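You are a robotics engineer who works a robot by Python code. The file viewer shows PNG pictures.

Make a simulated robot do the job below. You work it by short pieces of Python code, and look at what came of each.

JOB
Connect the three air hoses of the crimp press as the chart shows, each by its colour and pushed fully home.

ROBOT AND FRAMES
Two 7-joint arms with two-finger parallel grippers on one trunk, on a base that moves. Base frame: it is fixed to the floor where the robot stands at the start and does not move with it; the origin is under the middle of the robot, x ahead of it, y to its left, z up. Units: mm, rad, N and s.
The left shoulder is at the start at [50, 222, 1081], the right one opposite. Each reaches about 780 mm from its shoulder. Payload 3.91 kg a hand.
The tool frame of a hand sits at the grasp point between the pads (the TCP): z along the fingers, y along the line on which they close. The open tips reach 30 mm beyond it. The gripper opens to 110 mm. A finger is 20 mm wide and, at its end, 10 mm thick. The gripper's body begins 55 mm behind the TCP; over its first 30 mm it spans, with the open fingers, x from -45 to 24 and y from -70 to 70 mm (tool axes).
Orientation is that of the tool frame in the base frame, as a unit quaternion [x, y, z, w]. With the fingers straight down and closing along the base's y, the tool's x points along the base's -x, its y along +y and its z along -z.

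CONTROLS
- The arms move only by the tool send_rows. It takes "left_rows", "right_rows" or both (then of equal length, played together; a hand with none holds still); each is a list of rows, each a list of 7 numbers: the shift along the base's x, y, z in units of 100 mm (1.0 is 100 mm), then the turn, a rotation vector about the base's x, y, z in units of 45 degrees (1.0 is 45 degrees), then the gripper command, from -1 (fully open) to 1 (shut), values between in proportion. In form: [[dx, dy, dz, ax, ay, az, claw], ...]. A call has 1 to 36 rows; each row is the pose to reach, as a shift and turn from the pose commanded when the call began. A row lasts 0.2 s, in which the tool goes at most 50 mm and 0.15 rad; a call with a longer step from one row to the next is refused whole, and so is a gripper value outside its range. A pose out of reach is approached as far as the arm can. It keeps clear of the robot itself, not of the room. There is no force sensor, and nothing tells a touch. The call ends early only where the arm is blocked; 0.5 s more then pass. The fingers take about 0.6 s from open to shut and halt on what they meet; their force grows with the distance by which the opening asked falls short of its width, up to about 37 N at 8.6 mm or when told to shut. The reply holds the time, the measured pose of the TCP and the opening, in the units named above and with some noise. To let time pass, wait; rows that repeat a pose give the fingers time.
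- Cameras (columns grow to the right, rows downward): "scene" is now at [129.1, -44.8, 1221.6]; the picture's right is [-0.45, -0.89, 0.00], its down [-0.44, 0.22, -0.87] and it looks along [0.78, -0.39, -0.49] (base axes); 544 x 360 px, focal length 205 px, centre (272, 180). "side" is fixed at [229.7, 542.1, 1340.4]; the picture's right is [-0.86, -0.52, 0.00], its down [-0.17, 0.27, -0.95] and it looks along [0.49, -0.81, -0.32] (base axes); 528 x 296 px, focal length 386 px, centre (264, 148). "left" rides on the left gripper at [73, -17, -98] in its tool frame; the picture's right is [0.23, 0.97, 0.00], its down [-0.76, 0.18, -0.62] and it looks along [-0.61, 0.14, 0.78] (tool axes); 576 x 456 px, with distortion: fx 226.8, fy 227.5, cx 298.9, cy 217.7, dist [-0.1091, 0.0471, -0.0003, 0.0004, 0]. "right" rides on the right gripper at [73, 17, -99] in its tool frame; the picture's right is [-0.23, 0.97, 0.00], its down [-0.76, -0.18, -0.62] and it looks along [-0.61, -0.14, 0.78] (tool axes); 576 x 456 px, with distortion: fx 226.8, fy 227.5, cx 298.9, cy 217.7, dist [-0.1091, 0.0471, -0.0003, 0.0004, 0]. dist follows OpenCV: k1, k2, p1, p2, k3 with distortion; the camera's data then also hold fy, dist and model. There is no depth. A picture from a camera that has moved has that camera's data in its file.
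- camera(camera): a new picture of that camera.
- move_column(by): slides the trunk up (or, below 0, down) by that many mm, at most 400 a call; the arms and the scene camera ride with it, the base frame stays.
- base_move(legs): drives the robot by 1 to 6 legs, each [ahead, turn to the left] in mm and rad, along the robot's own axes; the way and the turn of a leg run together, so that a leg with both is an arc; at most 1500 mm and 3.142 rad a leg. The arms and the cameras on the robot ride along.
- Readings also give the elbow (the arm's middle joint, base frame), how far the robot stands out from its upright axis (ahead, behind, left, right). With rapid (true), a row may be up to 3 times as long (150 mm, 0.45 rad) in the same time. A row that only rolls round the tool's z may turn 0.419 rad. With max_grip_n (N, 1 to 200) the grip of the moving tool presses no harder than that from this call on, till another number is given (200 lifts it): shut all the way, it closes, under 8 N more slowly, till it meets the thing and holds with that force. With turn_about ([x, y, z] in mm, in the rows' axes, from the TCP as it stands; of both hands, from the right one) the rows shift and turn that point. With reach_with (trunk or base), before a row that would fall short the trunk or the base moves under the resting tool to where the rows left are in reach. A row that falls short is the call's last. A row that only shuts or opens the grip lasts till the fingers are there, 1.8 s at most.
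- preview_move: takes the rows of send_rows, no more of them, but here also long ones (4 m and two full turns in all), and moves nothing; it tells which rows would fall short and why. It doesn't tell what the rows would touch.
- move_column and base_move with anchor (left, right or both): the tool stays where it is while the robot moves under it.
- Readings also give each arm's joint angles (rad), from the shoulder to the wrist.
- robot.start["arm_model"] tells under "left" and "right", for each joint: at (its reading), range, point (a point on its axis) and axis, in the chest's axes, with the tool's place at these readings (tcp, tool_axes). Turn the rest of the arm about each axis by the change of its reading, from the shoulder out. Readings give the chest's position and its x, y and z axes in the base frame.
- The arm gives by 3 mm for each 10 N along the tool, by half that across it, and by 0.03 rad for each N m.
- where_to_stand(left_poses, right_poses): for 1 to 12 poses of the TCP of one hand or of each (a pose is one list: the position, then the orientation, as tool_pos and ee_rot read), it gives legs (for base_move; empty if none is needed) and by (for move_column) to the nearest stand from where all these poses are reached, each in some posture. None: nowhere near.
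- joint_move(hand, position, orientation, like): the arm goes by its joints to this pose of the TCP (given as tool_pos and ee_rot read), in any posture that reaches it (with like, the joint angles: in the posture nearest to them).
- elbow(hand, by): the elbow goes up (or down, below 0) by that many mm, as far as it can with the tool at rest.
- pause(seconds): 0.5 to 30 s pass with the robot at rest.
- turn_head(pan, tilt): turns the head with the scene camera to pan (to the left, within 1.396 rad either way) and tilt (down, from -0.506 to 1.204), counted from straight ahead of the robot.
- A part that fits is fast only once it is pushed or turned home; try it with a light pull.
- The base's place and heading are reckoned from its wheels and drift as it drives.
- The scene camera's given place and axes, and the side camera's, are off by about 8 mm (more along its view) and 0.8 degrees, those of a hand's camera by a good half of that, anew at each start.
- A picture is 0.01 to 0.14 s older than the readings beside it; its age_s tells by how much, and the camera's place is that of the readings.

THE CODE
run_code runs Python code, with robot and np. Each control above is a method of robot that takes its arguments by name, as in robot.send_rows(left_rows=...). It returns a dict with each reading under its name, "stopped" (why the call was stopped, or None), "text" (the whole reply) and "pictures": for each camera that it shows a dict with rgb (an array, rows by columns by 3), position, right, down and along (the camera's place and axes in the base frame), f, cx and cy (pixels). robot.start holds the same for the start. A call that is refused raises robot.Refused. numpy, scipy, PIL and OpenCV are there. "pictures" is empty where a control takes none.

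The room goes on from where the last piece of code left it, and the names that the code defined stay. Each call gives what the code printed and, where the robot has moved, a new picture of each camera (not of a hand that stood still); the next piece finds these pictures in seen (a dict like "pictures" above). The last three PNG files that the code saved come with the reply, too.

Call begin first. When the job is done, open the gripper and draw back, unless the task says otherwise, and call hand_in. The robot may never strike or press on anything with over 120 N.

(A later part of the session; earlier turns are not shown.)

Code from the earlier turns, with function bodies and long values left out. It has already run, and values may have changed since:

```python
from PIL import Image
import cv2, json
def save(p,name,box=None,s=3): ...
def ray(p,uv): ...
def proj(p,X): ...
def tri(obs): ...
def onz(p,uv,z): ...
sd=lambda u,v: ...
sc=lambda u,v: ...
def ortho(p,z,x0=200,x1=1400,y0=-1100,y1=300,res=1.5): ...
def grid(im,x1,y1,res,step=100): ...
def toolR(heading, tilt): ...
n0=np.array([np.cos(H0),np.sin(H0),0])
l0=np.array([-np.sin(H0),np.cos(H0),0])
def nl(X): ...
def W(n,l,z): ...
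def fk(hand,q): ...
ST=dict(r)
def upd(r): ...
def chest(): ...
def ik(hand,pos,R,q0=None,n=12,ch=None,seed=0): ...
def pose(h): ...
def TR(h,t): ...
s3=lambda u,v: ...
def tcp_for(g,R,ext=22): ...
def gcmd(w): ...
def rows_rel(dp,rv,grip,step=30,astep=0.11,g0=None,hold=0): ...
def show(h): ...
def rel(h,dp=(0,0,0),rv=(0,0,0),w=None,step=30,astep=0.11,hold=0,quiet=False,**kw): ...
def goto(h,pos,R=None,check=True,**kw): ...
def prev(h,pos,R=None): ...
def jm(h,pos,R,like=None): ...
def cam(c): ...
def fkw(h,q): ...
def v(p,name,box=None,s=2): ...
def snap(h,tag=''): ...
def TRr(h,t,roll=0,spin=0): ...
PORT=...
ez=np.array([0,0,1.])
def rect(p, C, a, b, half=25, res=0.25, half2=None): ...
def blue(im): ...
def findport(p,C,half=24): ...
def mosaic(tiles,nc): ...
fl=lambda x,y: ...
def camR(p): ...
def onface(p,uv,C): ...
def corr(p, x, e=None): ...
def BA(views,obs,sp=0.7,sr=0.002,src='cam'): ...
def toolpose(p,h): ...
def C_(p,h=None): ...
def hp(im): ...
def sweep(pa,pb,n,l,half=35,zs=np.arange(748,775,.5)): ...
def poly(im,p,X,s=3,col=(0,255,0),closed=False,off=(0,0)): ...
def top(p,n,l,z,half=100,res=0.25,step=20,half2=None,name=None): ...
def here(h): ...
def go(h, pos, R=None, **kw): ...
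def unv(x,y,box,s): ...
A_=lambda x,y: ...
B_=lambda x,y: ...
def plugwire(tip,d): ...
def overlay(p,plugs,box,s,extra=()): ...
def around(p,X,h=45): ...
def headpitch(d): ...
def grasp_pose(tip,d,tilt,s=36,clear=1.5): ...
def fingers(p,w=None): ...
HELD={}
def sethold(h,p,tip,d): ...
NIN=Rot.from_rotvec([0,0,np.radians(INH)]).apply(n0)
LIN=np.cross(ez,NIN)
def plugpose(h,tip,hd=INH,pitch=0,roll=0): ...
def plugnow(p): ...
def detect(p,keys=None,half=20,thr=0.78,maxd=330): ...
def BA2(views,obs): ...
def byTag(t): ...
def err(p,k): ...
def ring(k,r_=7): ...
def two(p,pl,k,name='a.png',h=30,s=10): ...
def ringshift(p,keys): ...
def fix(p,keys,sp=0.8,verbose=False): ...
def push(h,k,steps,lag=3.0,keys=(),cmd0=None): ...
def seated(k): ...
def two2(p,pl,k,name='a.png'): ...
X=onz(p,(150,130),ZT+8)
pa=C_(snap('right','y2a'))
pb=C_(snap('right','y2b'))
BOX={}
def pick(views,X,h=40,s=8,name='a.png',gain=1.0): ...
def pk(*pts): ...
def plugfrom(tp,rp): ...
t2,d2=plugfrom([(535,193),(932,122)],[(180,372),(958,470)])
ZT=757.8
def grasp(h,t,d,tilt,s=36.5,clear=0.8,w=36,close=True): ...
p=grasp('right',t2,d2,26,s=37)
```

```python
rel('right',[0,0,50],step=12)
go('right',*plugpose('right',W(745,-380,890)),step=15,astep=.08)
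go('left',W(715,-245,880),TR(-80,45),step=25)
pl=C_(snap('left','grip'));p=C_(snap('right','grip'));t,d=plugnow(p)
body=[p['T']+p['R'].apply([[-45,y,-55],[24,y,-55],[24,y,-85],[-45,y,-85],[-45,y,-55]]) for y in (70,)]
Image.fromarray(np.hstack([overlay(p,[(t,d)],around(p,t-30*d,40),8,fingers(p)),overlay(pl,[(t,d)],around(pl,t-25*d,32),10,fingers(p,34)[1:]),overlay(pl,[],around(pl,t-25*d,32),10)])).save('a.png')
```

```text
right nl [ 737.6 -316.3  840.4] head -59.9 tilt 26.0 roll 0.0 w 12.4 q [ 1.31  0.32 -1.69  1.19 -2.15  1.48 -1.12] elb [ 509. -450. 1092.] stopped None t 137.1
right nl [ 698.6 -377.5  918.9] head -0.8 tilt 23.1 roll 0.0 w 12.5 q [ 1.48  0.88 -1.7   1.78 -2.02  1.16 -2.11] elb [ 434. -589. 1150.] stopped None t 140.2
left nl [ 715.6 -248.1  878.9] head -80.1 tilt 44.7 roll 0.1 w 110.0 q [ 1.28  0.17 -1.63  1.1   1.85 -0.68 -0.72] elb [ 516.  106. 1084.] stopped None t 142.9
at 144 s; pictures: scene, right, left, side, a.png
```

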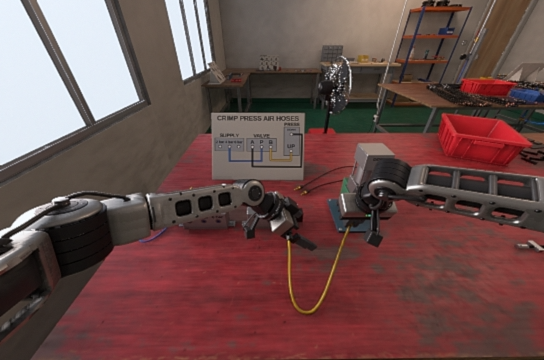

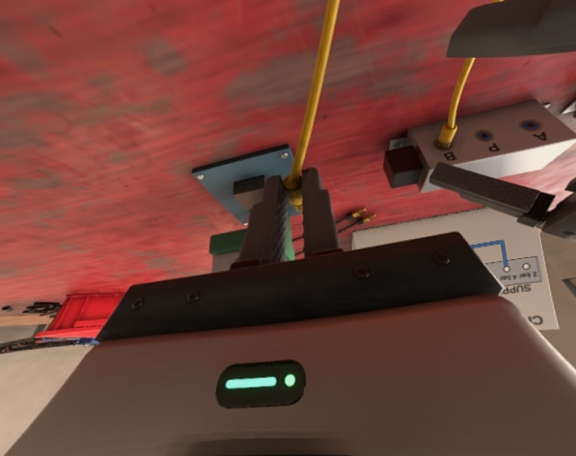

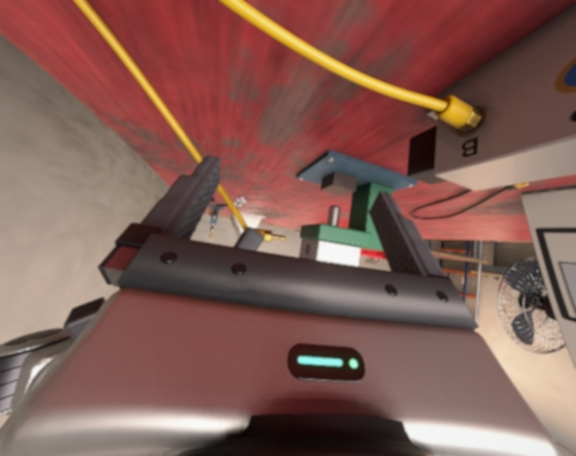

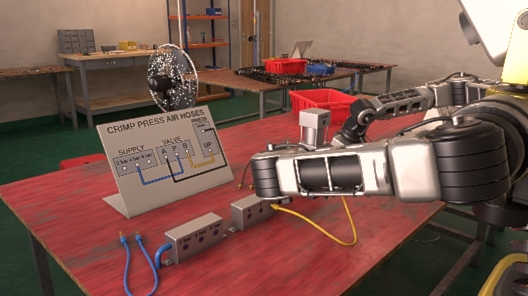

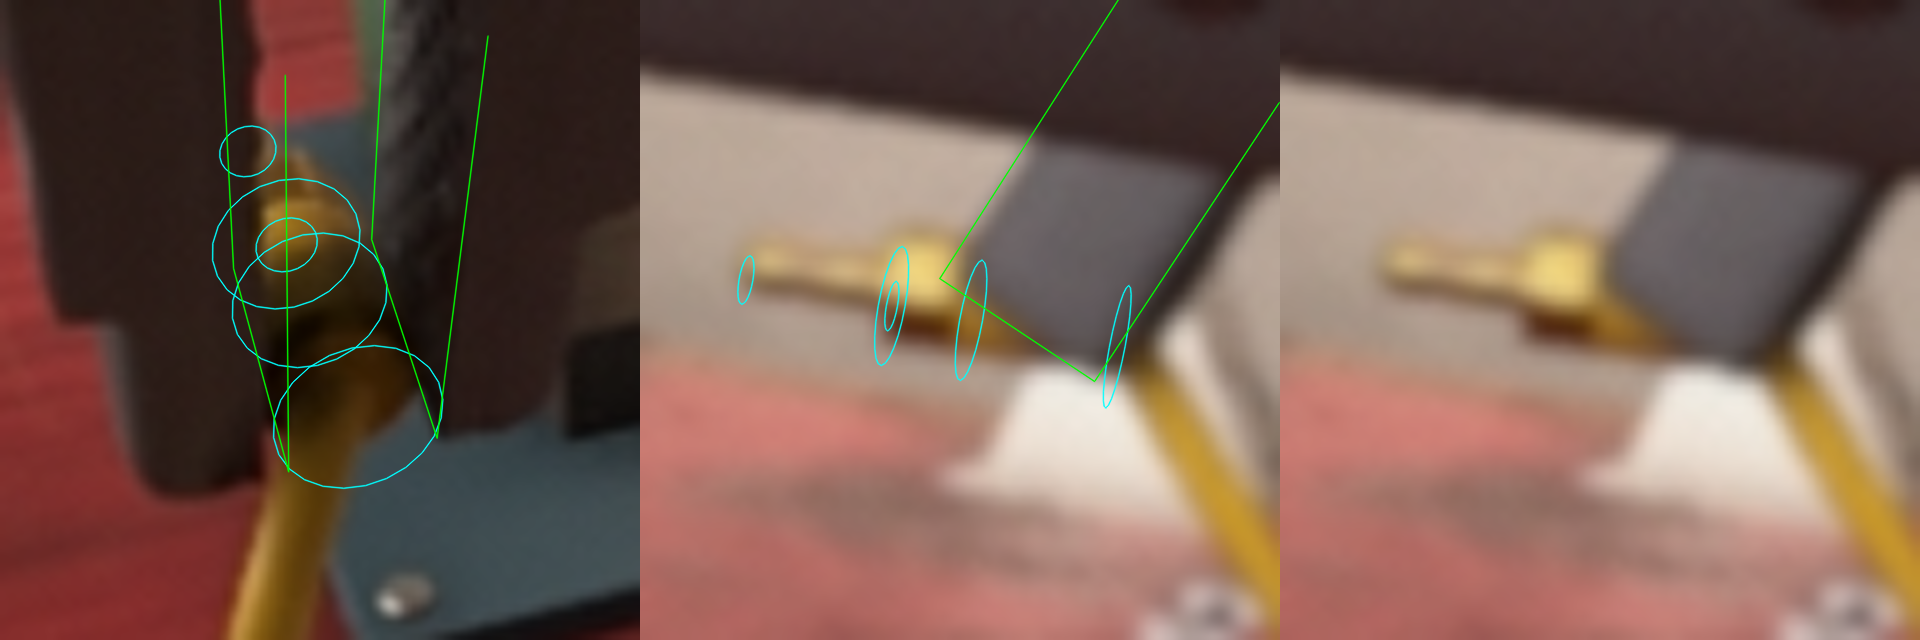

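```python
def avg(h,n=4):
    ps=[cam(h) for _ in range(n)];q=dict(ps[-1]);q['rgb']=np.mean([a['rgb'] for a in ps],0).astype(np.float32);q['h']=h;q['w']=ST[h+'_width'];return C_(q,h)
def bright(q,g=0.6):
    q=dict(q);q['rgb']=(255*(np.clip(q['rgb'],0,255)/255.)**g).astype(np.uint8);return q
def onplane(q,uv,C,nrm):
    o,d=ray(q,uv);return o+d*((C-o)@nrm)/(d@nrm)
b=around(pl,t-25*d,32);yv=p['R'].apply([0,1,0])
tipL=onplane(pl,unv(750-640,259,b,10),p['T'],yv);hexL=onplane(pl,unv(925-640,285,b,10),p['T'],yv)
dd=p['R'].inv().apply(tipL-hexL);dd/=np.linalg.norm(dd);tt=p['R'].inv().apply(tipL-p['T'])
print(HELD['right'],tt,dd,np.degrees(np.arctan2(dd[2],-dd[0])))
HELD['right']=(tt+dd*1.0,dd)
pr=avg('right');t,d=plugnow(pr)
bx=around(pr,t-22*d,30)
Image.fromarray(np.hstack([overlay(bright(pr),[],bx,10),overlay(bright(pr),[(t,d)],bx,10),overlay(pl,[plugnow(p)],around(pl,t-25*d,30),10)])).save('a.png')
```

```text
(array([-32.648,   0.   ,  44.462]), array([-0.92 ,  0.   ,  0.392])) [-33.507   0.     42.128] [-0.909  0.     0.416] 24.574985682263314
at 144 s; pictures: a.png
```

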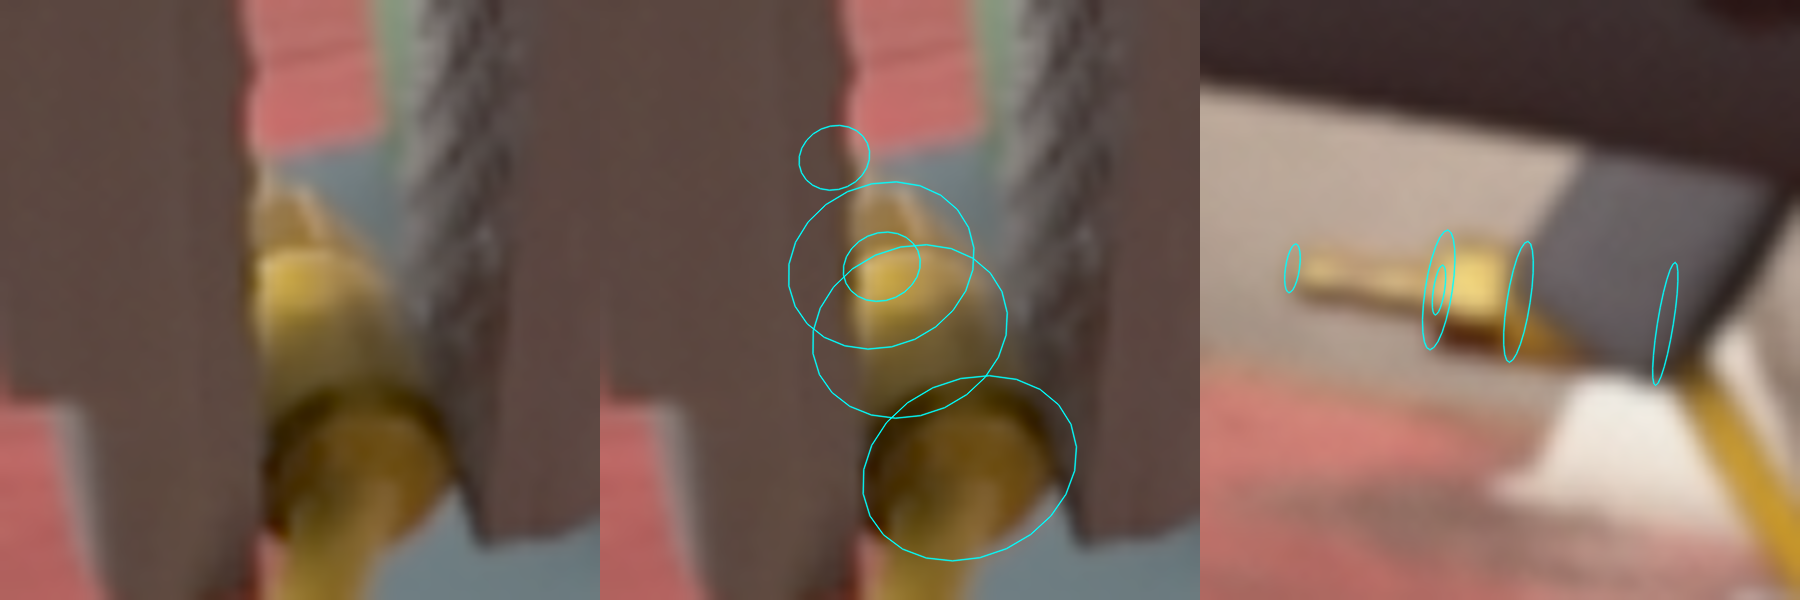

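```python
HELD['right']=(tt+np.array([0.15,0.3,0.35]),dd)
go('right',*plugpose('right',PORT['UP']-45*NIN),step=15)
p=fix(C_(snap('right','preUP')),['UP','P','A'],verbose=True);err(p,'UP')
go('right',*plugpose('right',PORT['UP']-14*NIN),step=8)
go('left',W(755,-315,925),TR(-65,42),step=20)
pl=fix(C_(snap('left','obsUP')),['UP'],verbose=True);p=C_(snap('right','atUP'));err(p,'UP');two(bright(p),pl,'UP')
```

```text
right nl [ 717.5 -464.9  924.5] head -0.8 tilt 24.6 roll 0.2 w 12.4 q [ 1.47  1.03 -1.67  1.66 -1.93  1.06 -2.38] elb [ 398. -617. 1148.] stopped None t 145.5
tip-port: along -43.77 left 0.32 up -1.72 | head -0.76 pitch -0.00
right nl [ 747.4 -466.   926.1] head -0.8 tilt 24.5 roll 0.2 w 12.4 q [ 1.47  0.95 -1.66  1.52 -1.89  1.05 -2.46] elb [ 417. -604. 1148.] stopped None t 147.2
left nl [ 755.9 -313.9  925.4] head -65.4 tilt 42.1 roll -0.5 w 110.0 q [ 1.41 -0.1  -1.68  0.83  1.73 -0.68 -0.31] elb [ 521.   21. 1120.] stopped None t 148.7
fix ['UP'] [-1.287 -0.506 -0.577]
tip-port: along -15.27 left -0.66 up -0.01 | head -0.30 pitch -0.07
at 150 s; pictures: scene, right, left, side, a.png
```

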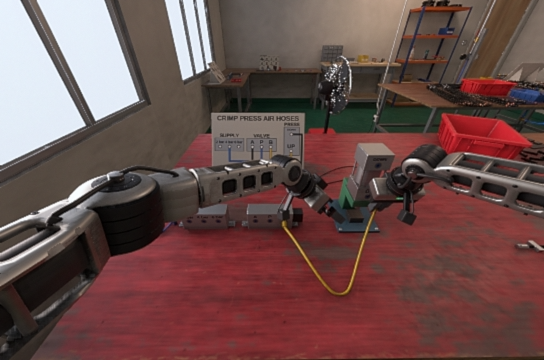

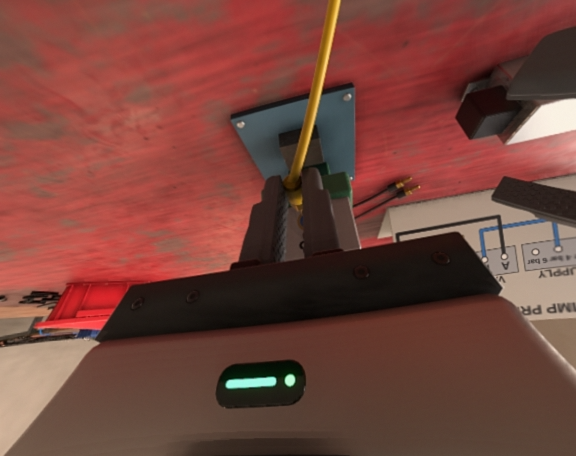

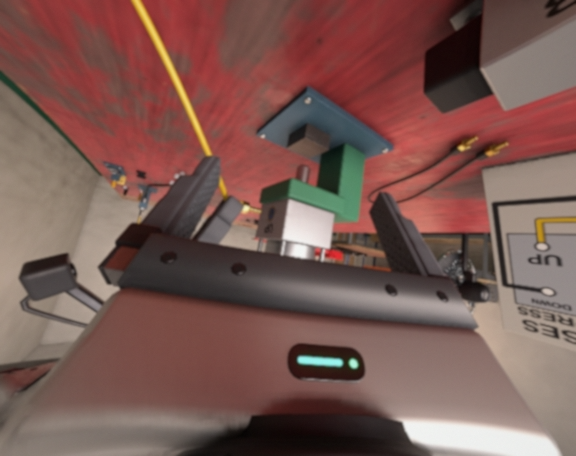

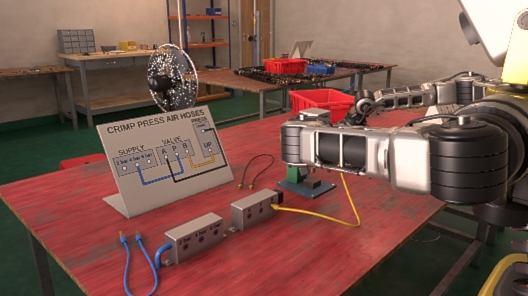

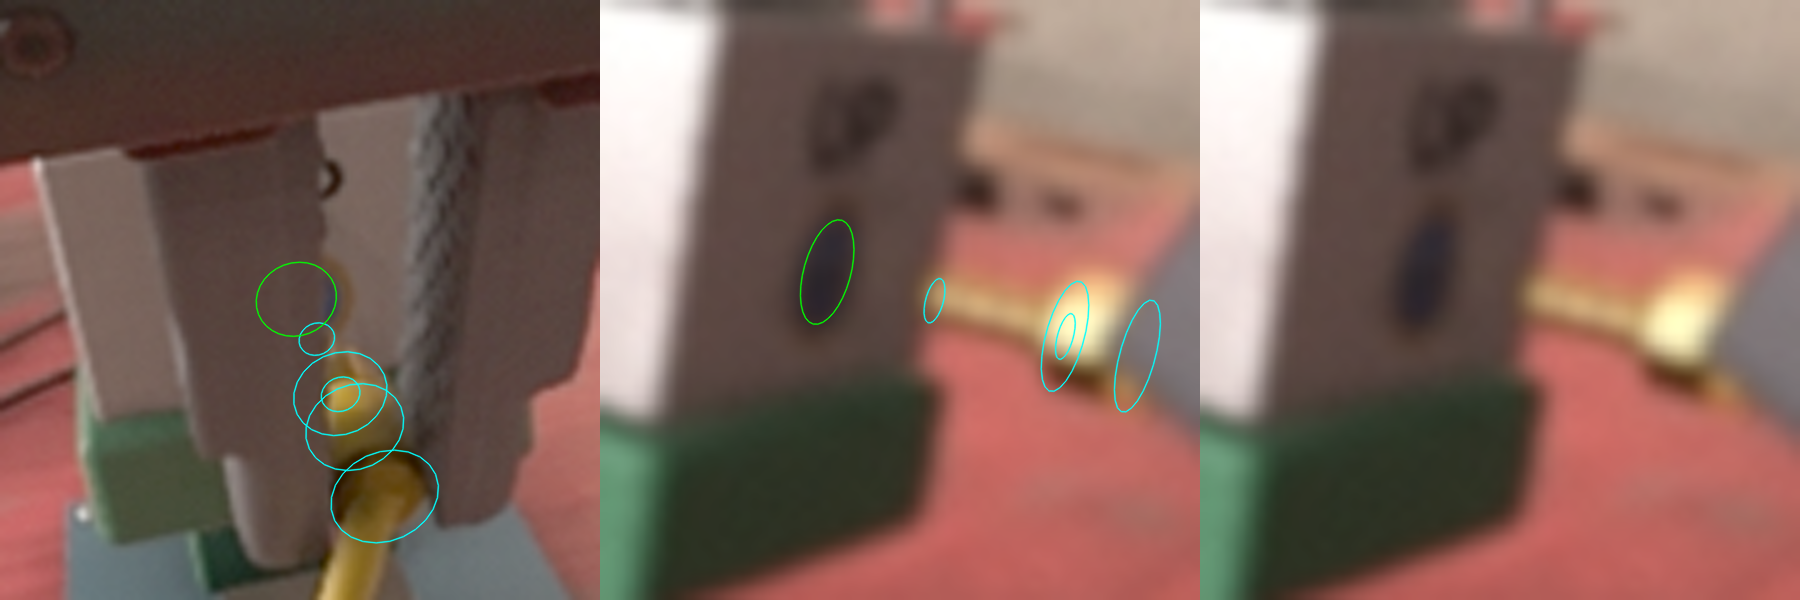

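```python
rel('right',0.5*LIN+8*NIN,step=3,quiet=True,hold=1)
cmd=push('right','UP',[4,4,3,3],lag=3.5,cmd0=-6.8)
pl=fix(C_(snap('left','obsUP')),[]);p=C_(snap('right','atUP'));err(p,'UP');two(bright(p),pl,'UP')
```

```text
tip-port: along -7.68 left 1.20 up 0.80 | head -0.26 pitch -0.03
cmd -2.8 w 12.4 tip-port: along -2.38 left 2.38 up 1.63 | head -0.16 pitch -0.13
cmd 1.2 w 12.4 tip-port: along 0.78 left 1.74 up 0.49 | head -0.27 pitch -0.04
cmd 4.2 w 12.4 tip-port: along 3.81 left 1.03 up -0.49 | head -0.24 pitch -0.29
cmd 7.2 w 12.4 tip-port: along 4.65 left 0.51 up 0.21 | head -0.25 pitch -0.43
tip-port: along 4.72 left 0.48 up 0.26 | head -0.26 pitch -0.45
at 155 s; pictures: scene, right, side, b.png, a.png
```

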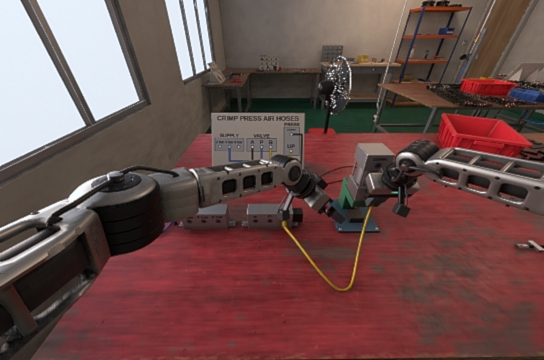

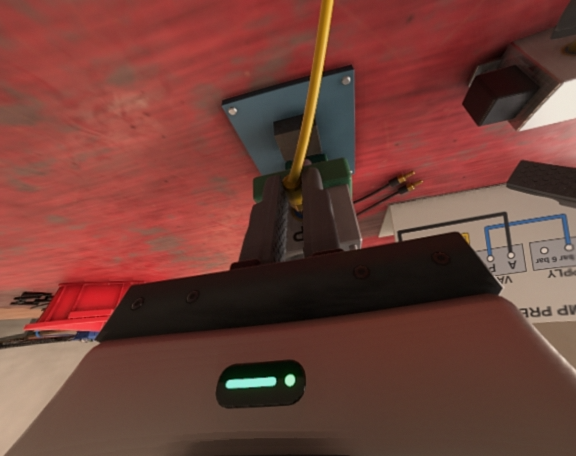

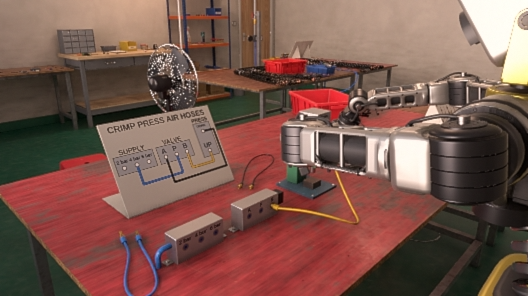

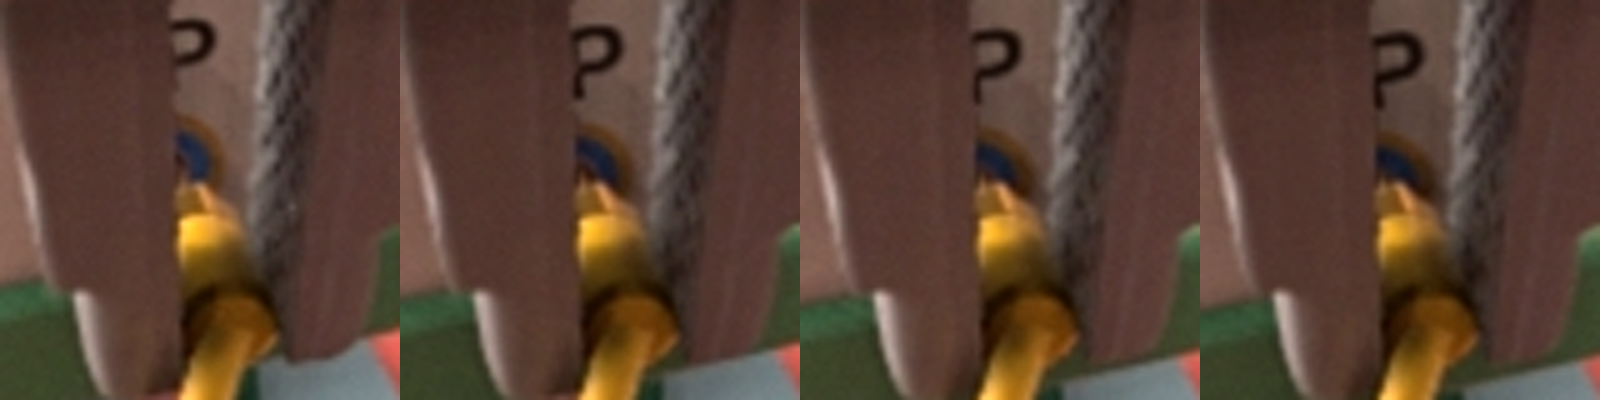

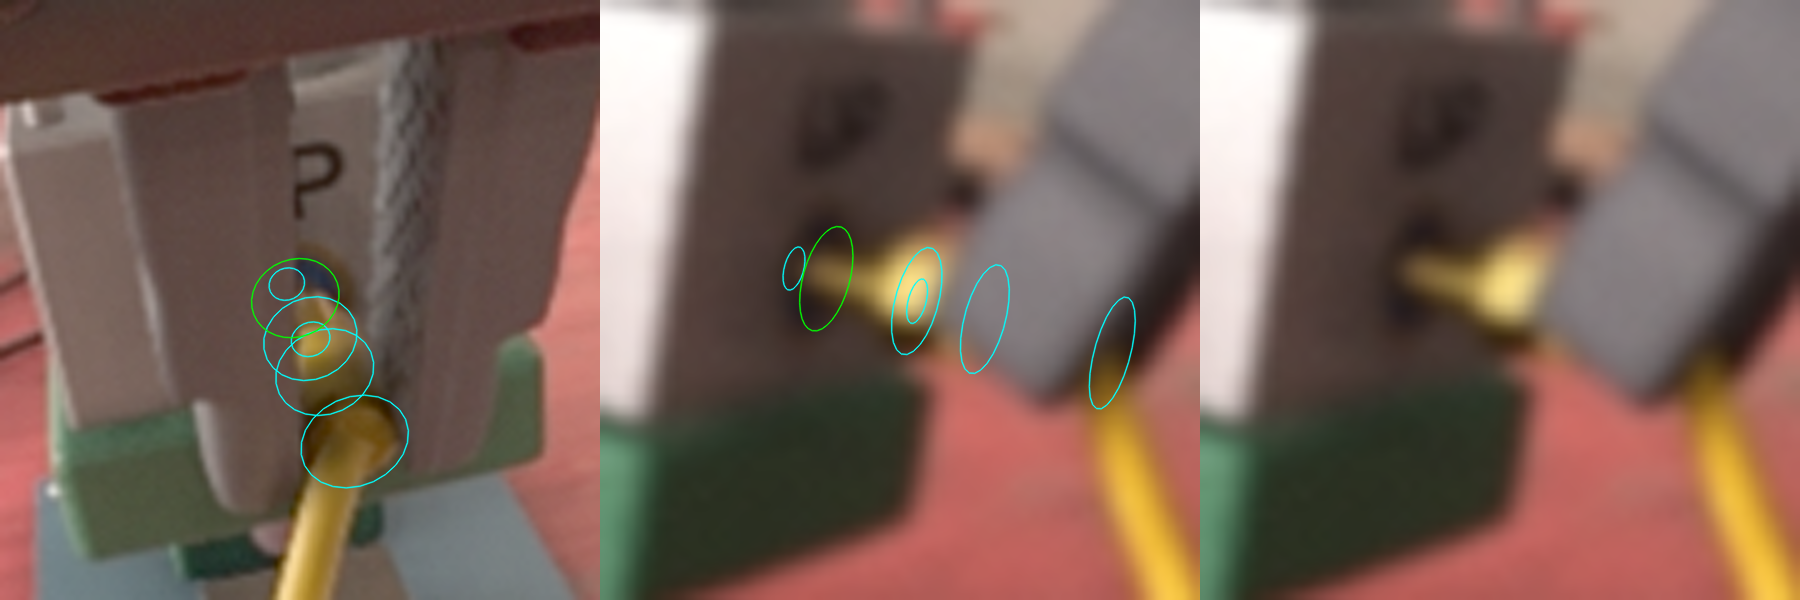

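```python
class Track:
    def __init__(s,obs,X,h=7):
        s.obs=obs;s.X=X;s.h=h;s.q=avg(obs,2);s.g=s.gray(s.q);s.uv=proj(s.q,X)
        s.J=np.stack([proj(s.q,X+a)-s.uv for a in(NIN,ez)],1);s.d=np.zeros(2)
        s.t=cv2.resize(cv2.getRectSubPix(s.g,(2*h+1,2*h+1),tuple(map(float,s.uv))),None,fx=5,fy=5,interpolation=cv2.INTER_CUBIC)
    def gray(s,q): return q['rgb'].astype(np.float32)
    def __call__(s):
        g=s.gray(avg(s.obs,2));m=8;c=s.uv+s.d
        w=cv2.resize(cv2.getRectSubPix(g,(2*(s.h+m)+1,)*2,tuple(map(float,c))),None,fx=5,fy=5,interpolation=cv2.INTER_CUBIC)
        _,sc_,_,(x,y)=cv2.minMaxLoc(cv2.matchTemplate(w,s.t,cv2.TM_CCOEFF_NORMED));s.d=s.d+np.array([x,y])/5-m
        return np.linalg.solve(s.J,s.d),sc_
def push2(h,k,steps,tr,cmd0,a0,lag=7):
    cmd=cmd0;ims=[]
    for s in steps:
        r=rel(h,s*NIN,step=2,quiet=True,hold=1);cmd+=s;p=here(h);dd_,sc_=tr()
        print('cmd %.1f tracked %.1f (dz %.1f, %.2f) w %.1f '%(cmd,a0+dd_[0],dd_[1],sc_,ST[h+'_width']),end='');e=err(p,k)
        ims.append(overlay(bright(p),[],around(p,p['T']+p['R'].apply([-15,0,25]),40),5))
        if r['stopped'] or cmd-(a0+dd_[0])>lag: break
    Image.fromarray(mosaic(ims,min(4,len(ims)))).save('b.png');return cmd
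tr=Track('left',p['T']+p['R'].apply([6,17,24]))
cmd=push2('right','UP',[3,3,3,3,2,2,2],tr,cmd,6.0,lag=6.5)
pl=C_(snap('left','obsUP'));p=C_(snap('right','atUP'));two(bright(p),pl,'UP')
```

```text
cmd 10.2 tracked 8.6 (dz 0.3, 0.99) w 12.4 tip-port: along 8.04 left -0.13 up 0.42 | head -0.39 pitch -0.51
cmd 13.2 tracked 11.5 (dz -0.0, 0.99) w 12.4 tip-port: along 11.23 left 0.33 up -0.44 | head -0.39 pitch -0.32
cmd 16.2 tracked 12.6 (dz 0.2, 0.97) w 12.4 tip-port: along 12.04 left 0.96 up 0.22 | head -0.23 pitch -0.58
cmd 19.2 tracked 13.6 (dz 0.1, 0.95) w 12.4 tip-port: along 13.05 left 1.07 up -1.44 | head -0.28 pitch -0.87
cmd 21.2 tracked 14.9 (dz 1.7, 0.86) w 12.4 tip-port: along 14.99 left 0.93 up -0.12 | head -0.37 pitch -0.76
cmd 23.2 tracked 16.2 (dz 2.0, 0.80) w 12.4 tip-port: along 16.58 left 0.34 up 0.85 | head -0.32 pitch -0.65
at 160 s; pictures: scene, right, side, b.png, a.png
```

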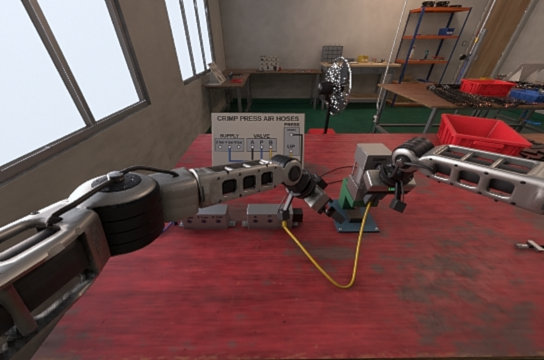

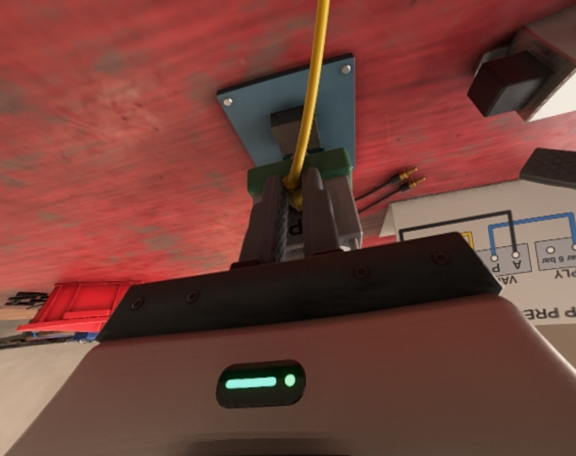

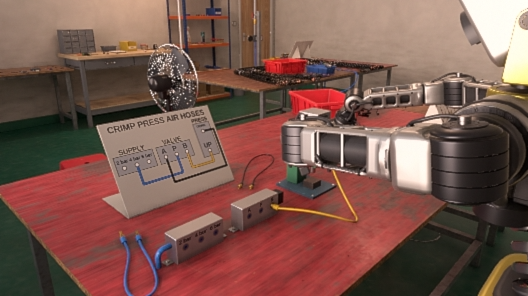

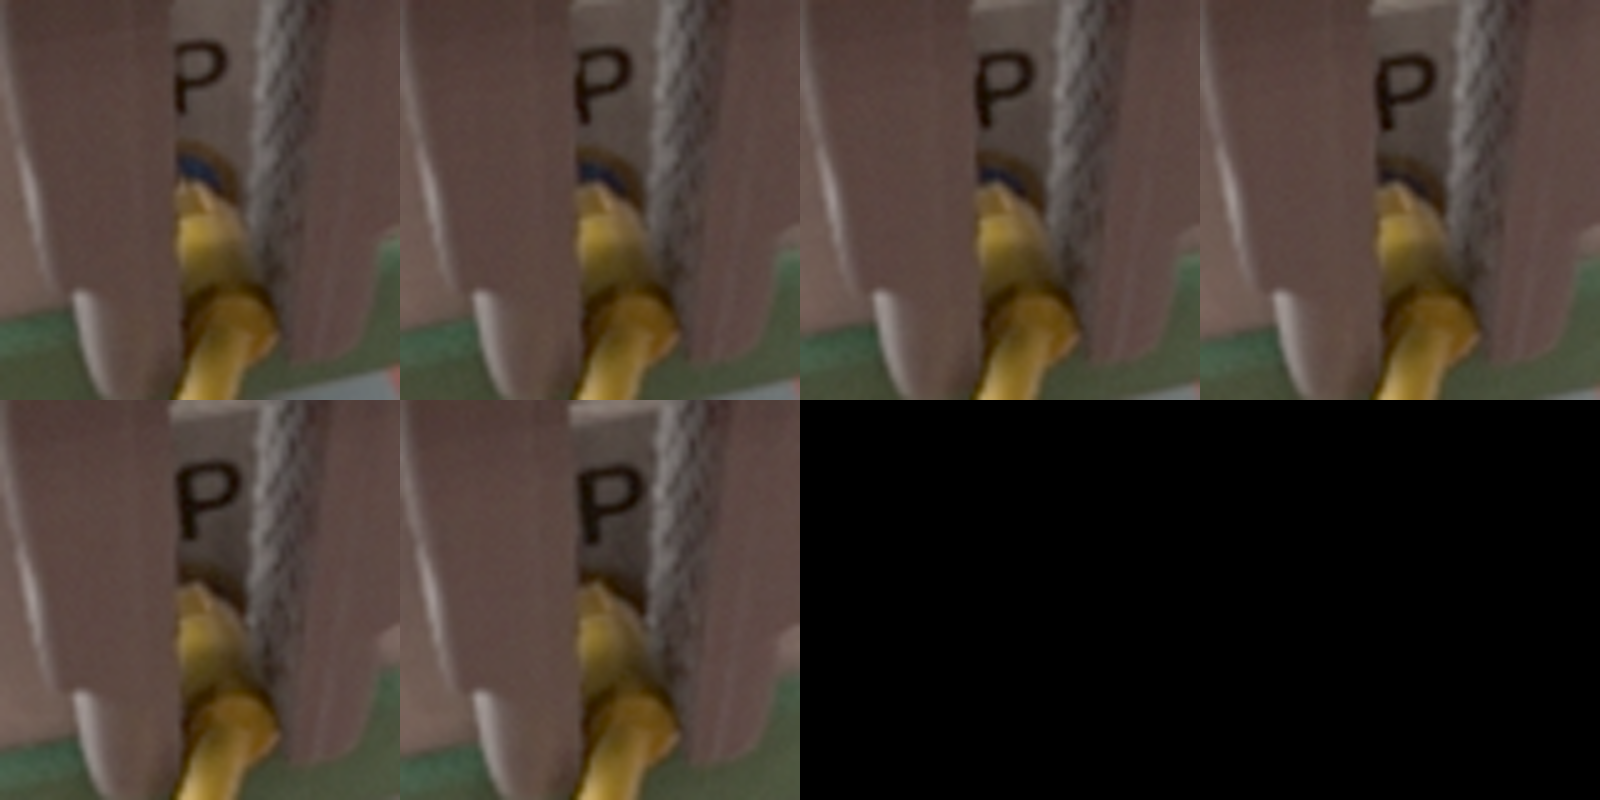

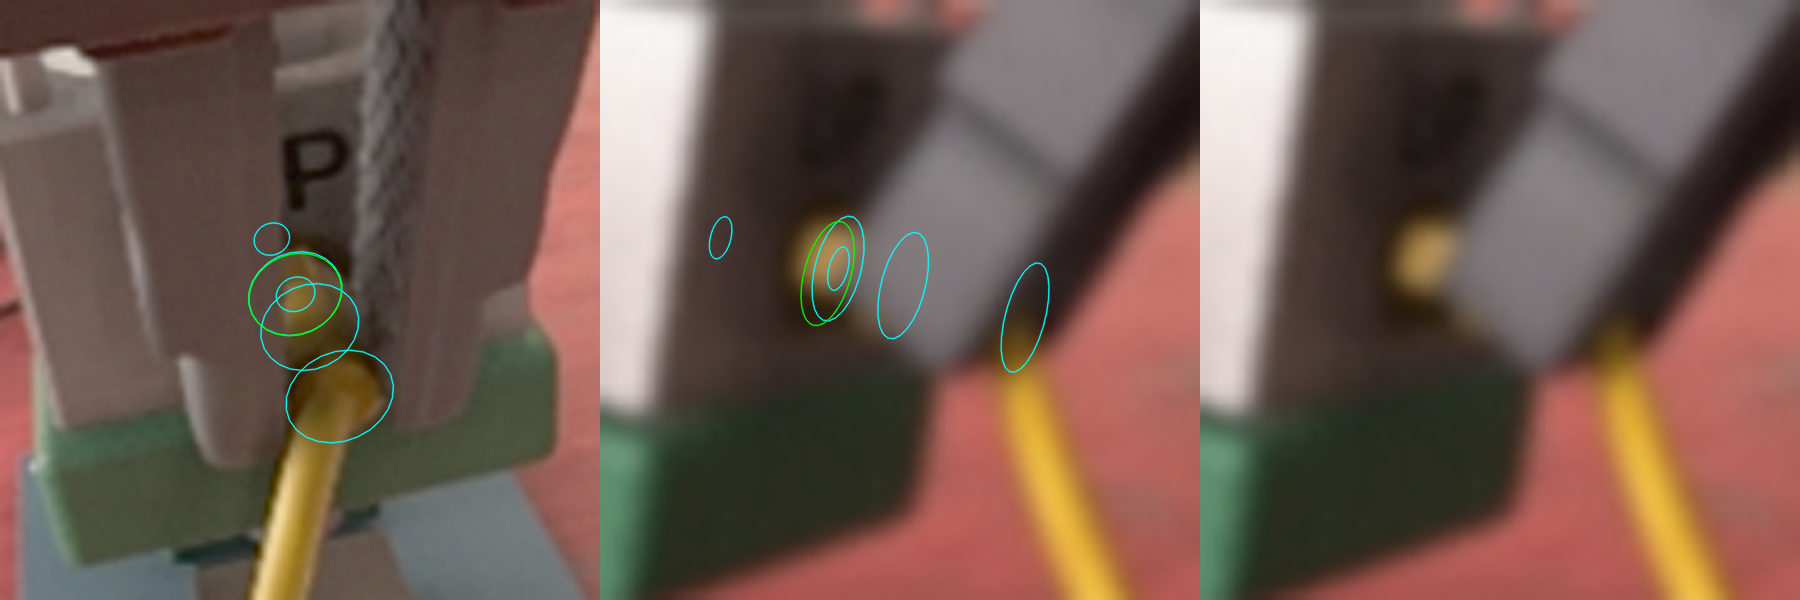

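```python
class Track2:
    # tracks a patch on the face in the pushing hand's own camera; gives the advance along the axis
    def __init__(s,h,X,hh=5):
        s.hd=h;s.X=X;s.h=hh;s.q=avg(h,2);s.uv=proj(s.q,X);s.d=np.zeros(2)
        s.J=proj(s.q,X-NIN)-s.uv;s.R0=camR(s.q)
        s.t=s.patch(s.q,hh,s.uv)
    def patch(s,q,h,c):
        g=np.log(q['rgb'].astype(np.float32).sum(2)+15);return cv2.resize(cv2.getRectSubPix(g,(2*h+1,2*h+1),tuple(map(float,c))),None,fx=10,fy=10,interpolation=cv2.INTER_CUBIC)
    def __call__(s):
        q=avg(s.hd,2);m=5
        _,sc_,_,(x,y)=cv2.minMaxLoc(cv2.matchTemplate(s.patch(q,s.h+m,s.uv+s.d),s.t,cv2.TM_CCOEFF_NORMED));s.d=s.d+np.array([x,y])/10-m
        return (s.d@s.J/(s.J@s.J),s.d@np.array([-s.J[1],s.J[0]])/np.linalg.norm(s.J)),sc_
tr=Track2('right',PORT['UP']+20.5*ez-4*LIN,4)
cmd=push2('right','UP',[2,2],tr,cmd,17.0,lag=11)
cmd=push2('right','UP',[-4,-4,-3,-2,2.5],tr,cmd,17.0,lag=99)
```

```text
cmd 25.2 tracked 17.2 (dz -0.0, 0.99) w 12.4 tip-port: along 17.49 left 0.00 up -1.75 | head -0.28 pitch -1.02
cmd 27.2 tracked 17.2 (dz -0.0, 0.99) w 12.4 tip-port: along 16.26 left 0.81 up 0.18 | head -0.31 pitch -1.09
cmd 23.2 tracked 17.1 (dz -0.1, 0.99) w 12.4 tip-port: along 17.30 left 0.26 up -0.05 | head -0.53 pitch -0.85
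cmd 19.2 tracked 16.7 (dz -0.1, 0.99) w 12.4 tip-port: along 17.75 left 0.14 up 0.17 | head -0.45 pitch -0.38
cmd 16.2 tracked 16.5 (dz -0.1, 0.99) w 12.4 tip-port: along 17.57 left 0.81 up 0.32 | head -0.25 pitch -0.03
cmd 14.2 tracked 16.3 (dz -0.0, 0.98) w 12.4 tip-port: along 17.79 left 0.75 up 0.08 | head -0.22 pitch 0.10
cmd 16.7 tracked 16.5 (dz 0.0, 0.98) w 12.4 tip-port: along 17.78 left -0.43 up -0.62 | head -0.20 pitch 0.10
at 164 s; pictures: scene, side, b.png
```

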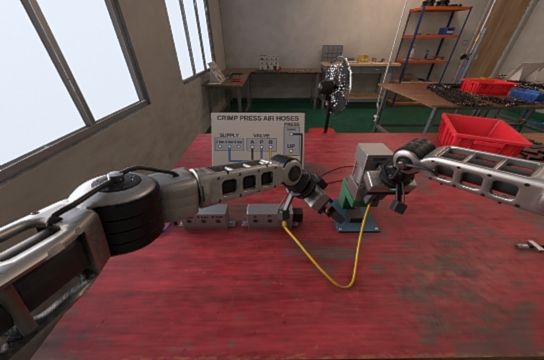

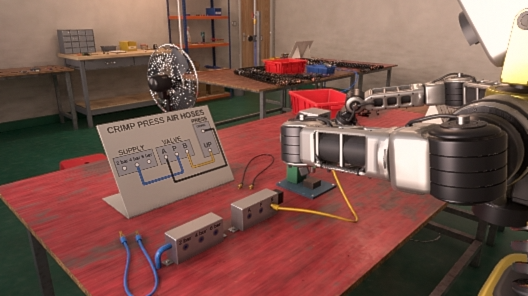

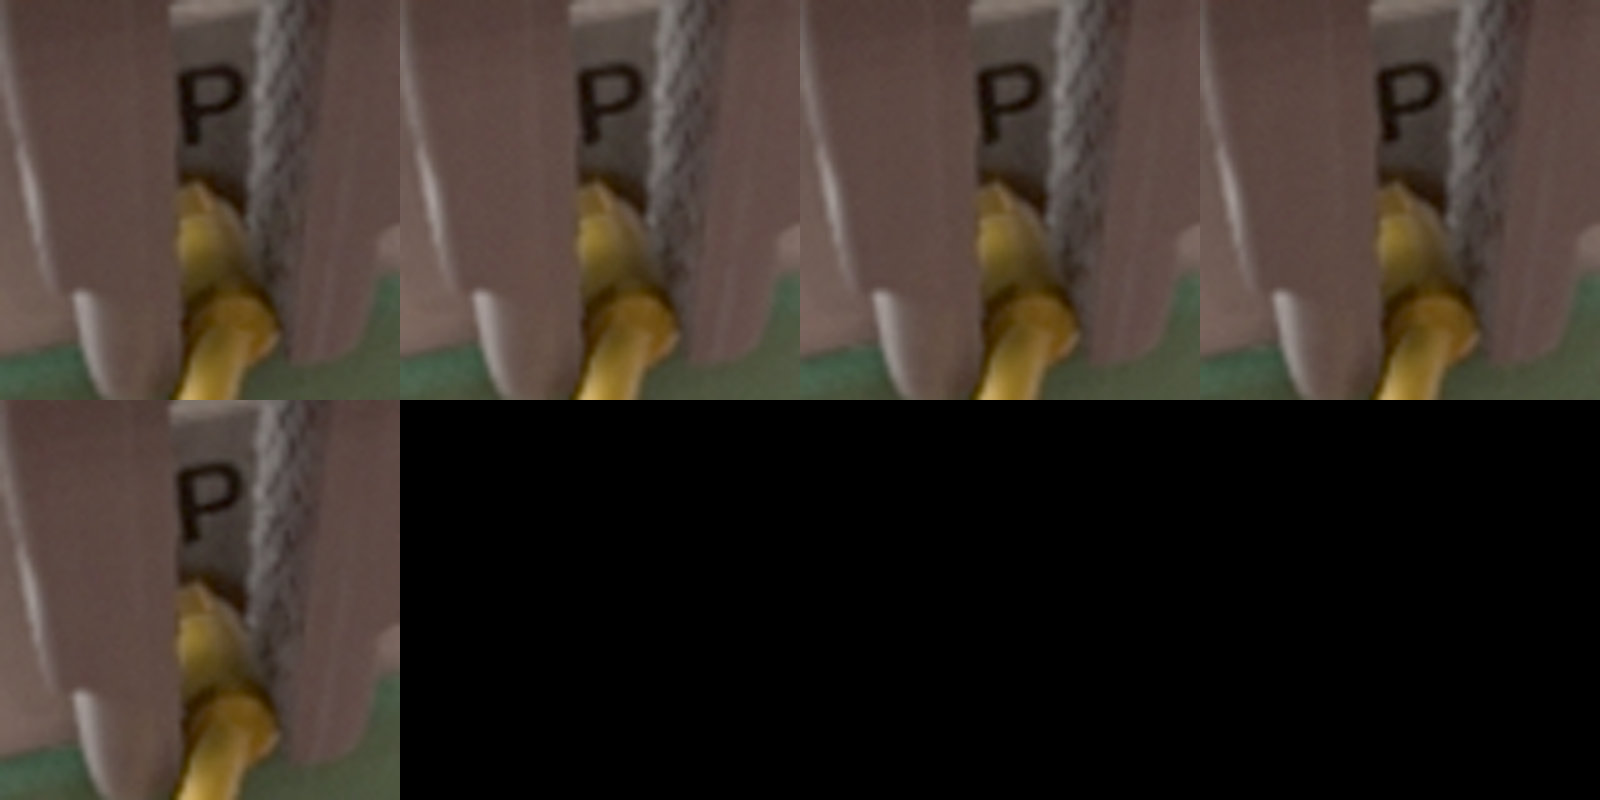

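```python
rel('right',4*NIN,step=2,quiet=True,hold=1);rel('right',-3*NIN,step=2,quiet=True,hold=1)
rel('right',w=32,hold=2)
rel('right',-25*NIN+35*ez,step=10)
pl=C_(snap('left','doneUP'));p=C_(snap('right','doneUP'))
two2(bright(p),pl,'UP')
```

```text
right nl [ 778.2 -466.2  926.6] head -0.3 tilt 24.4 roll -0.0 w 31.3 q [ 1.46  0.85 -1.63  1.34 -1.84  1.05 -2.56] elb [ 437. -585. 1147.] stopped None t 166.2
right nl [ 753.5 -466.1  963.4] head -0.3 tilt 24.4 roll 0.1 w 31.3 q [ 1.52  0.94 -1.62  1.5  -1.84  1.13 -2.51] elb [ 423. -601. 1159.] stopped None t 167.7
at 169 s; pictures: scene, right, side, a.png
```

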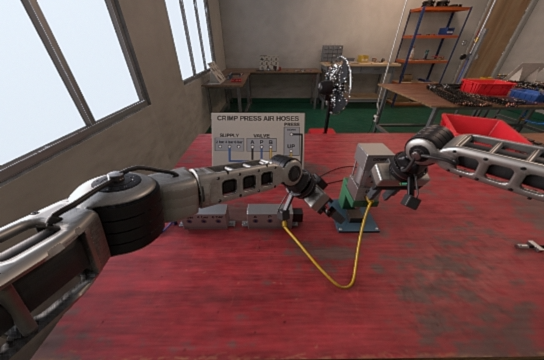

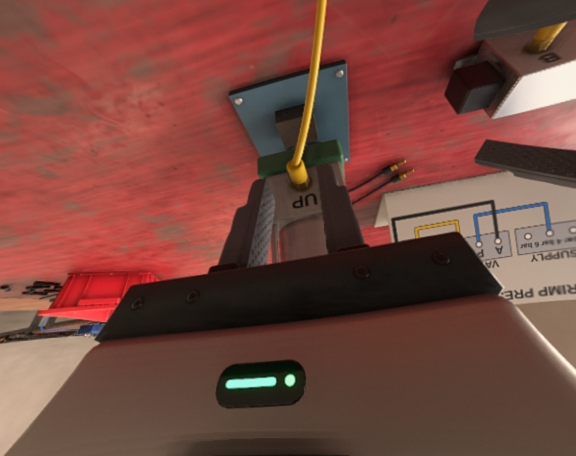

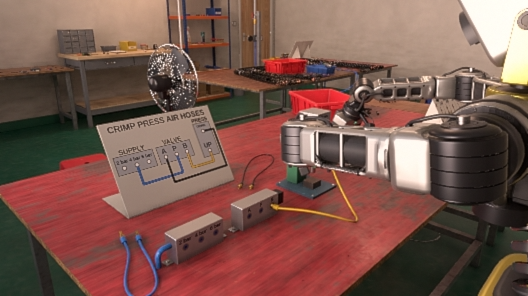

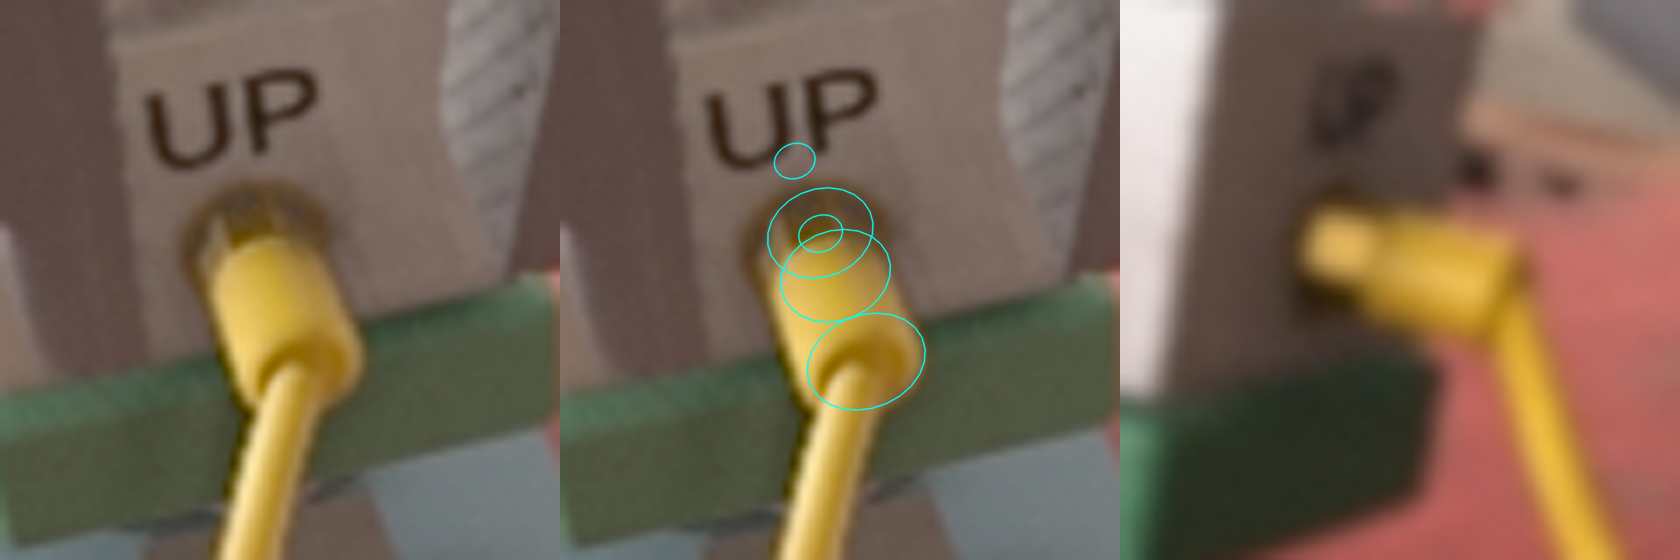

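```python
go('right',W(620,-520,1060),TR(0,25),step=30)
go('left',W(800,-250,1020),TR(-25,35),step=25);k1=C_(snap('left','blackA'))
go('left',W(840,140,990),TR(0,25),step=35);b1=C_(snap('left','blueA'))
top(k1,1050,-400,ZT+5,260,.6,40,half2=200,name='a.png');top(b1,900,150,ZT+5,180,.5,40,name='b.png')
```

```text
right nl [ 620.1 -519.3 1061.7] head -0.2 tilt 25.1 roll -0.1 w 31.3 q [ 1.7   1.42 -1.5   2.02 -1.72  1.38 -2.53] elb [ 292. -662. 1182.] stopped None t 170.3
left nl [ 800.2 -250.3 1019.7] head -24.8 tilt 34.7 roll 0.3 w 110.0 q [ 1.75 -0.12 -1.92  0.89  1.58 -0.9   0.67] elb [ 517.   17. 1218.] stopped None t 172.3
left nl [839.9 138.7 988.8] head -0.3 tilt 25.2 roll 0.2 w 110.0 q [ 1.77  0.59 -2.03  1.02  1.71 -0.96  0.43] elb [ 487.  222. 1213.] stopped None t 175.6
at 176 s; pictures: scene, right, left, side, a.png, b.png
```

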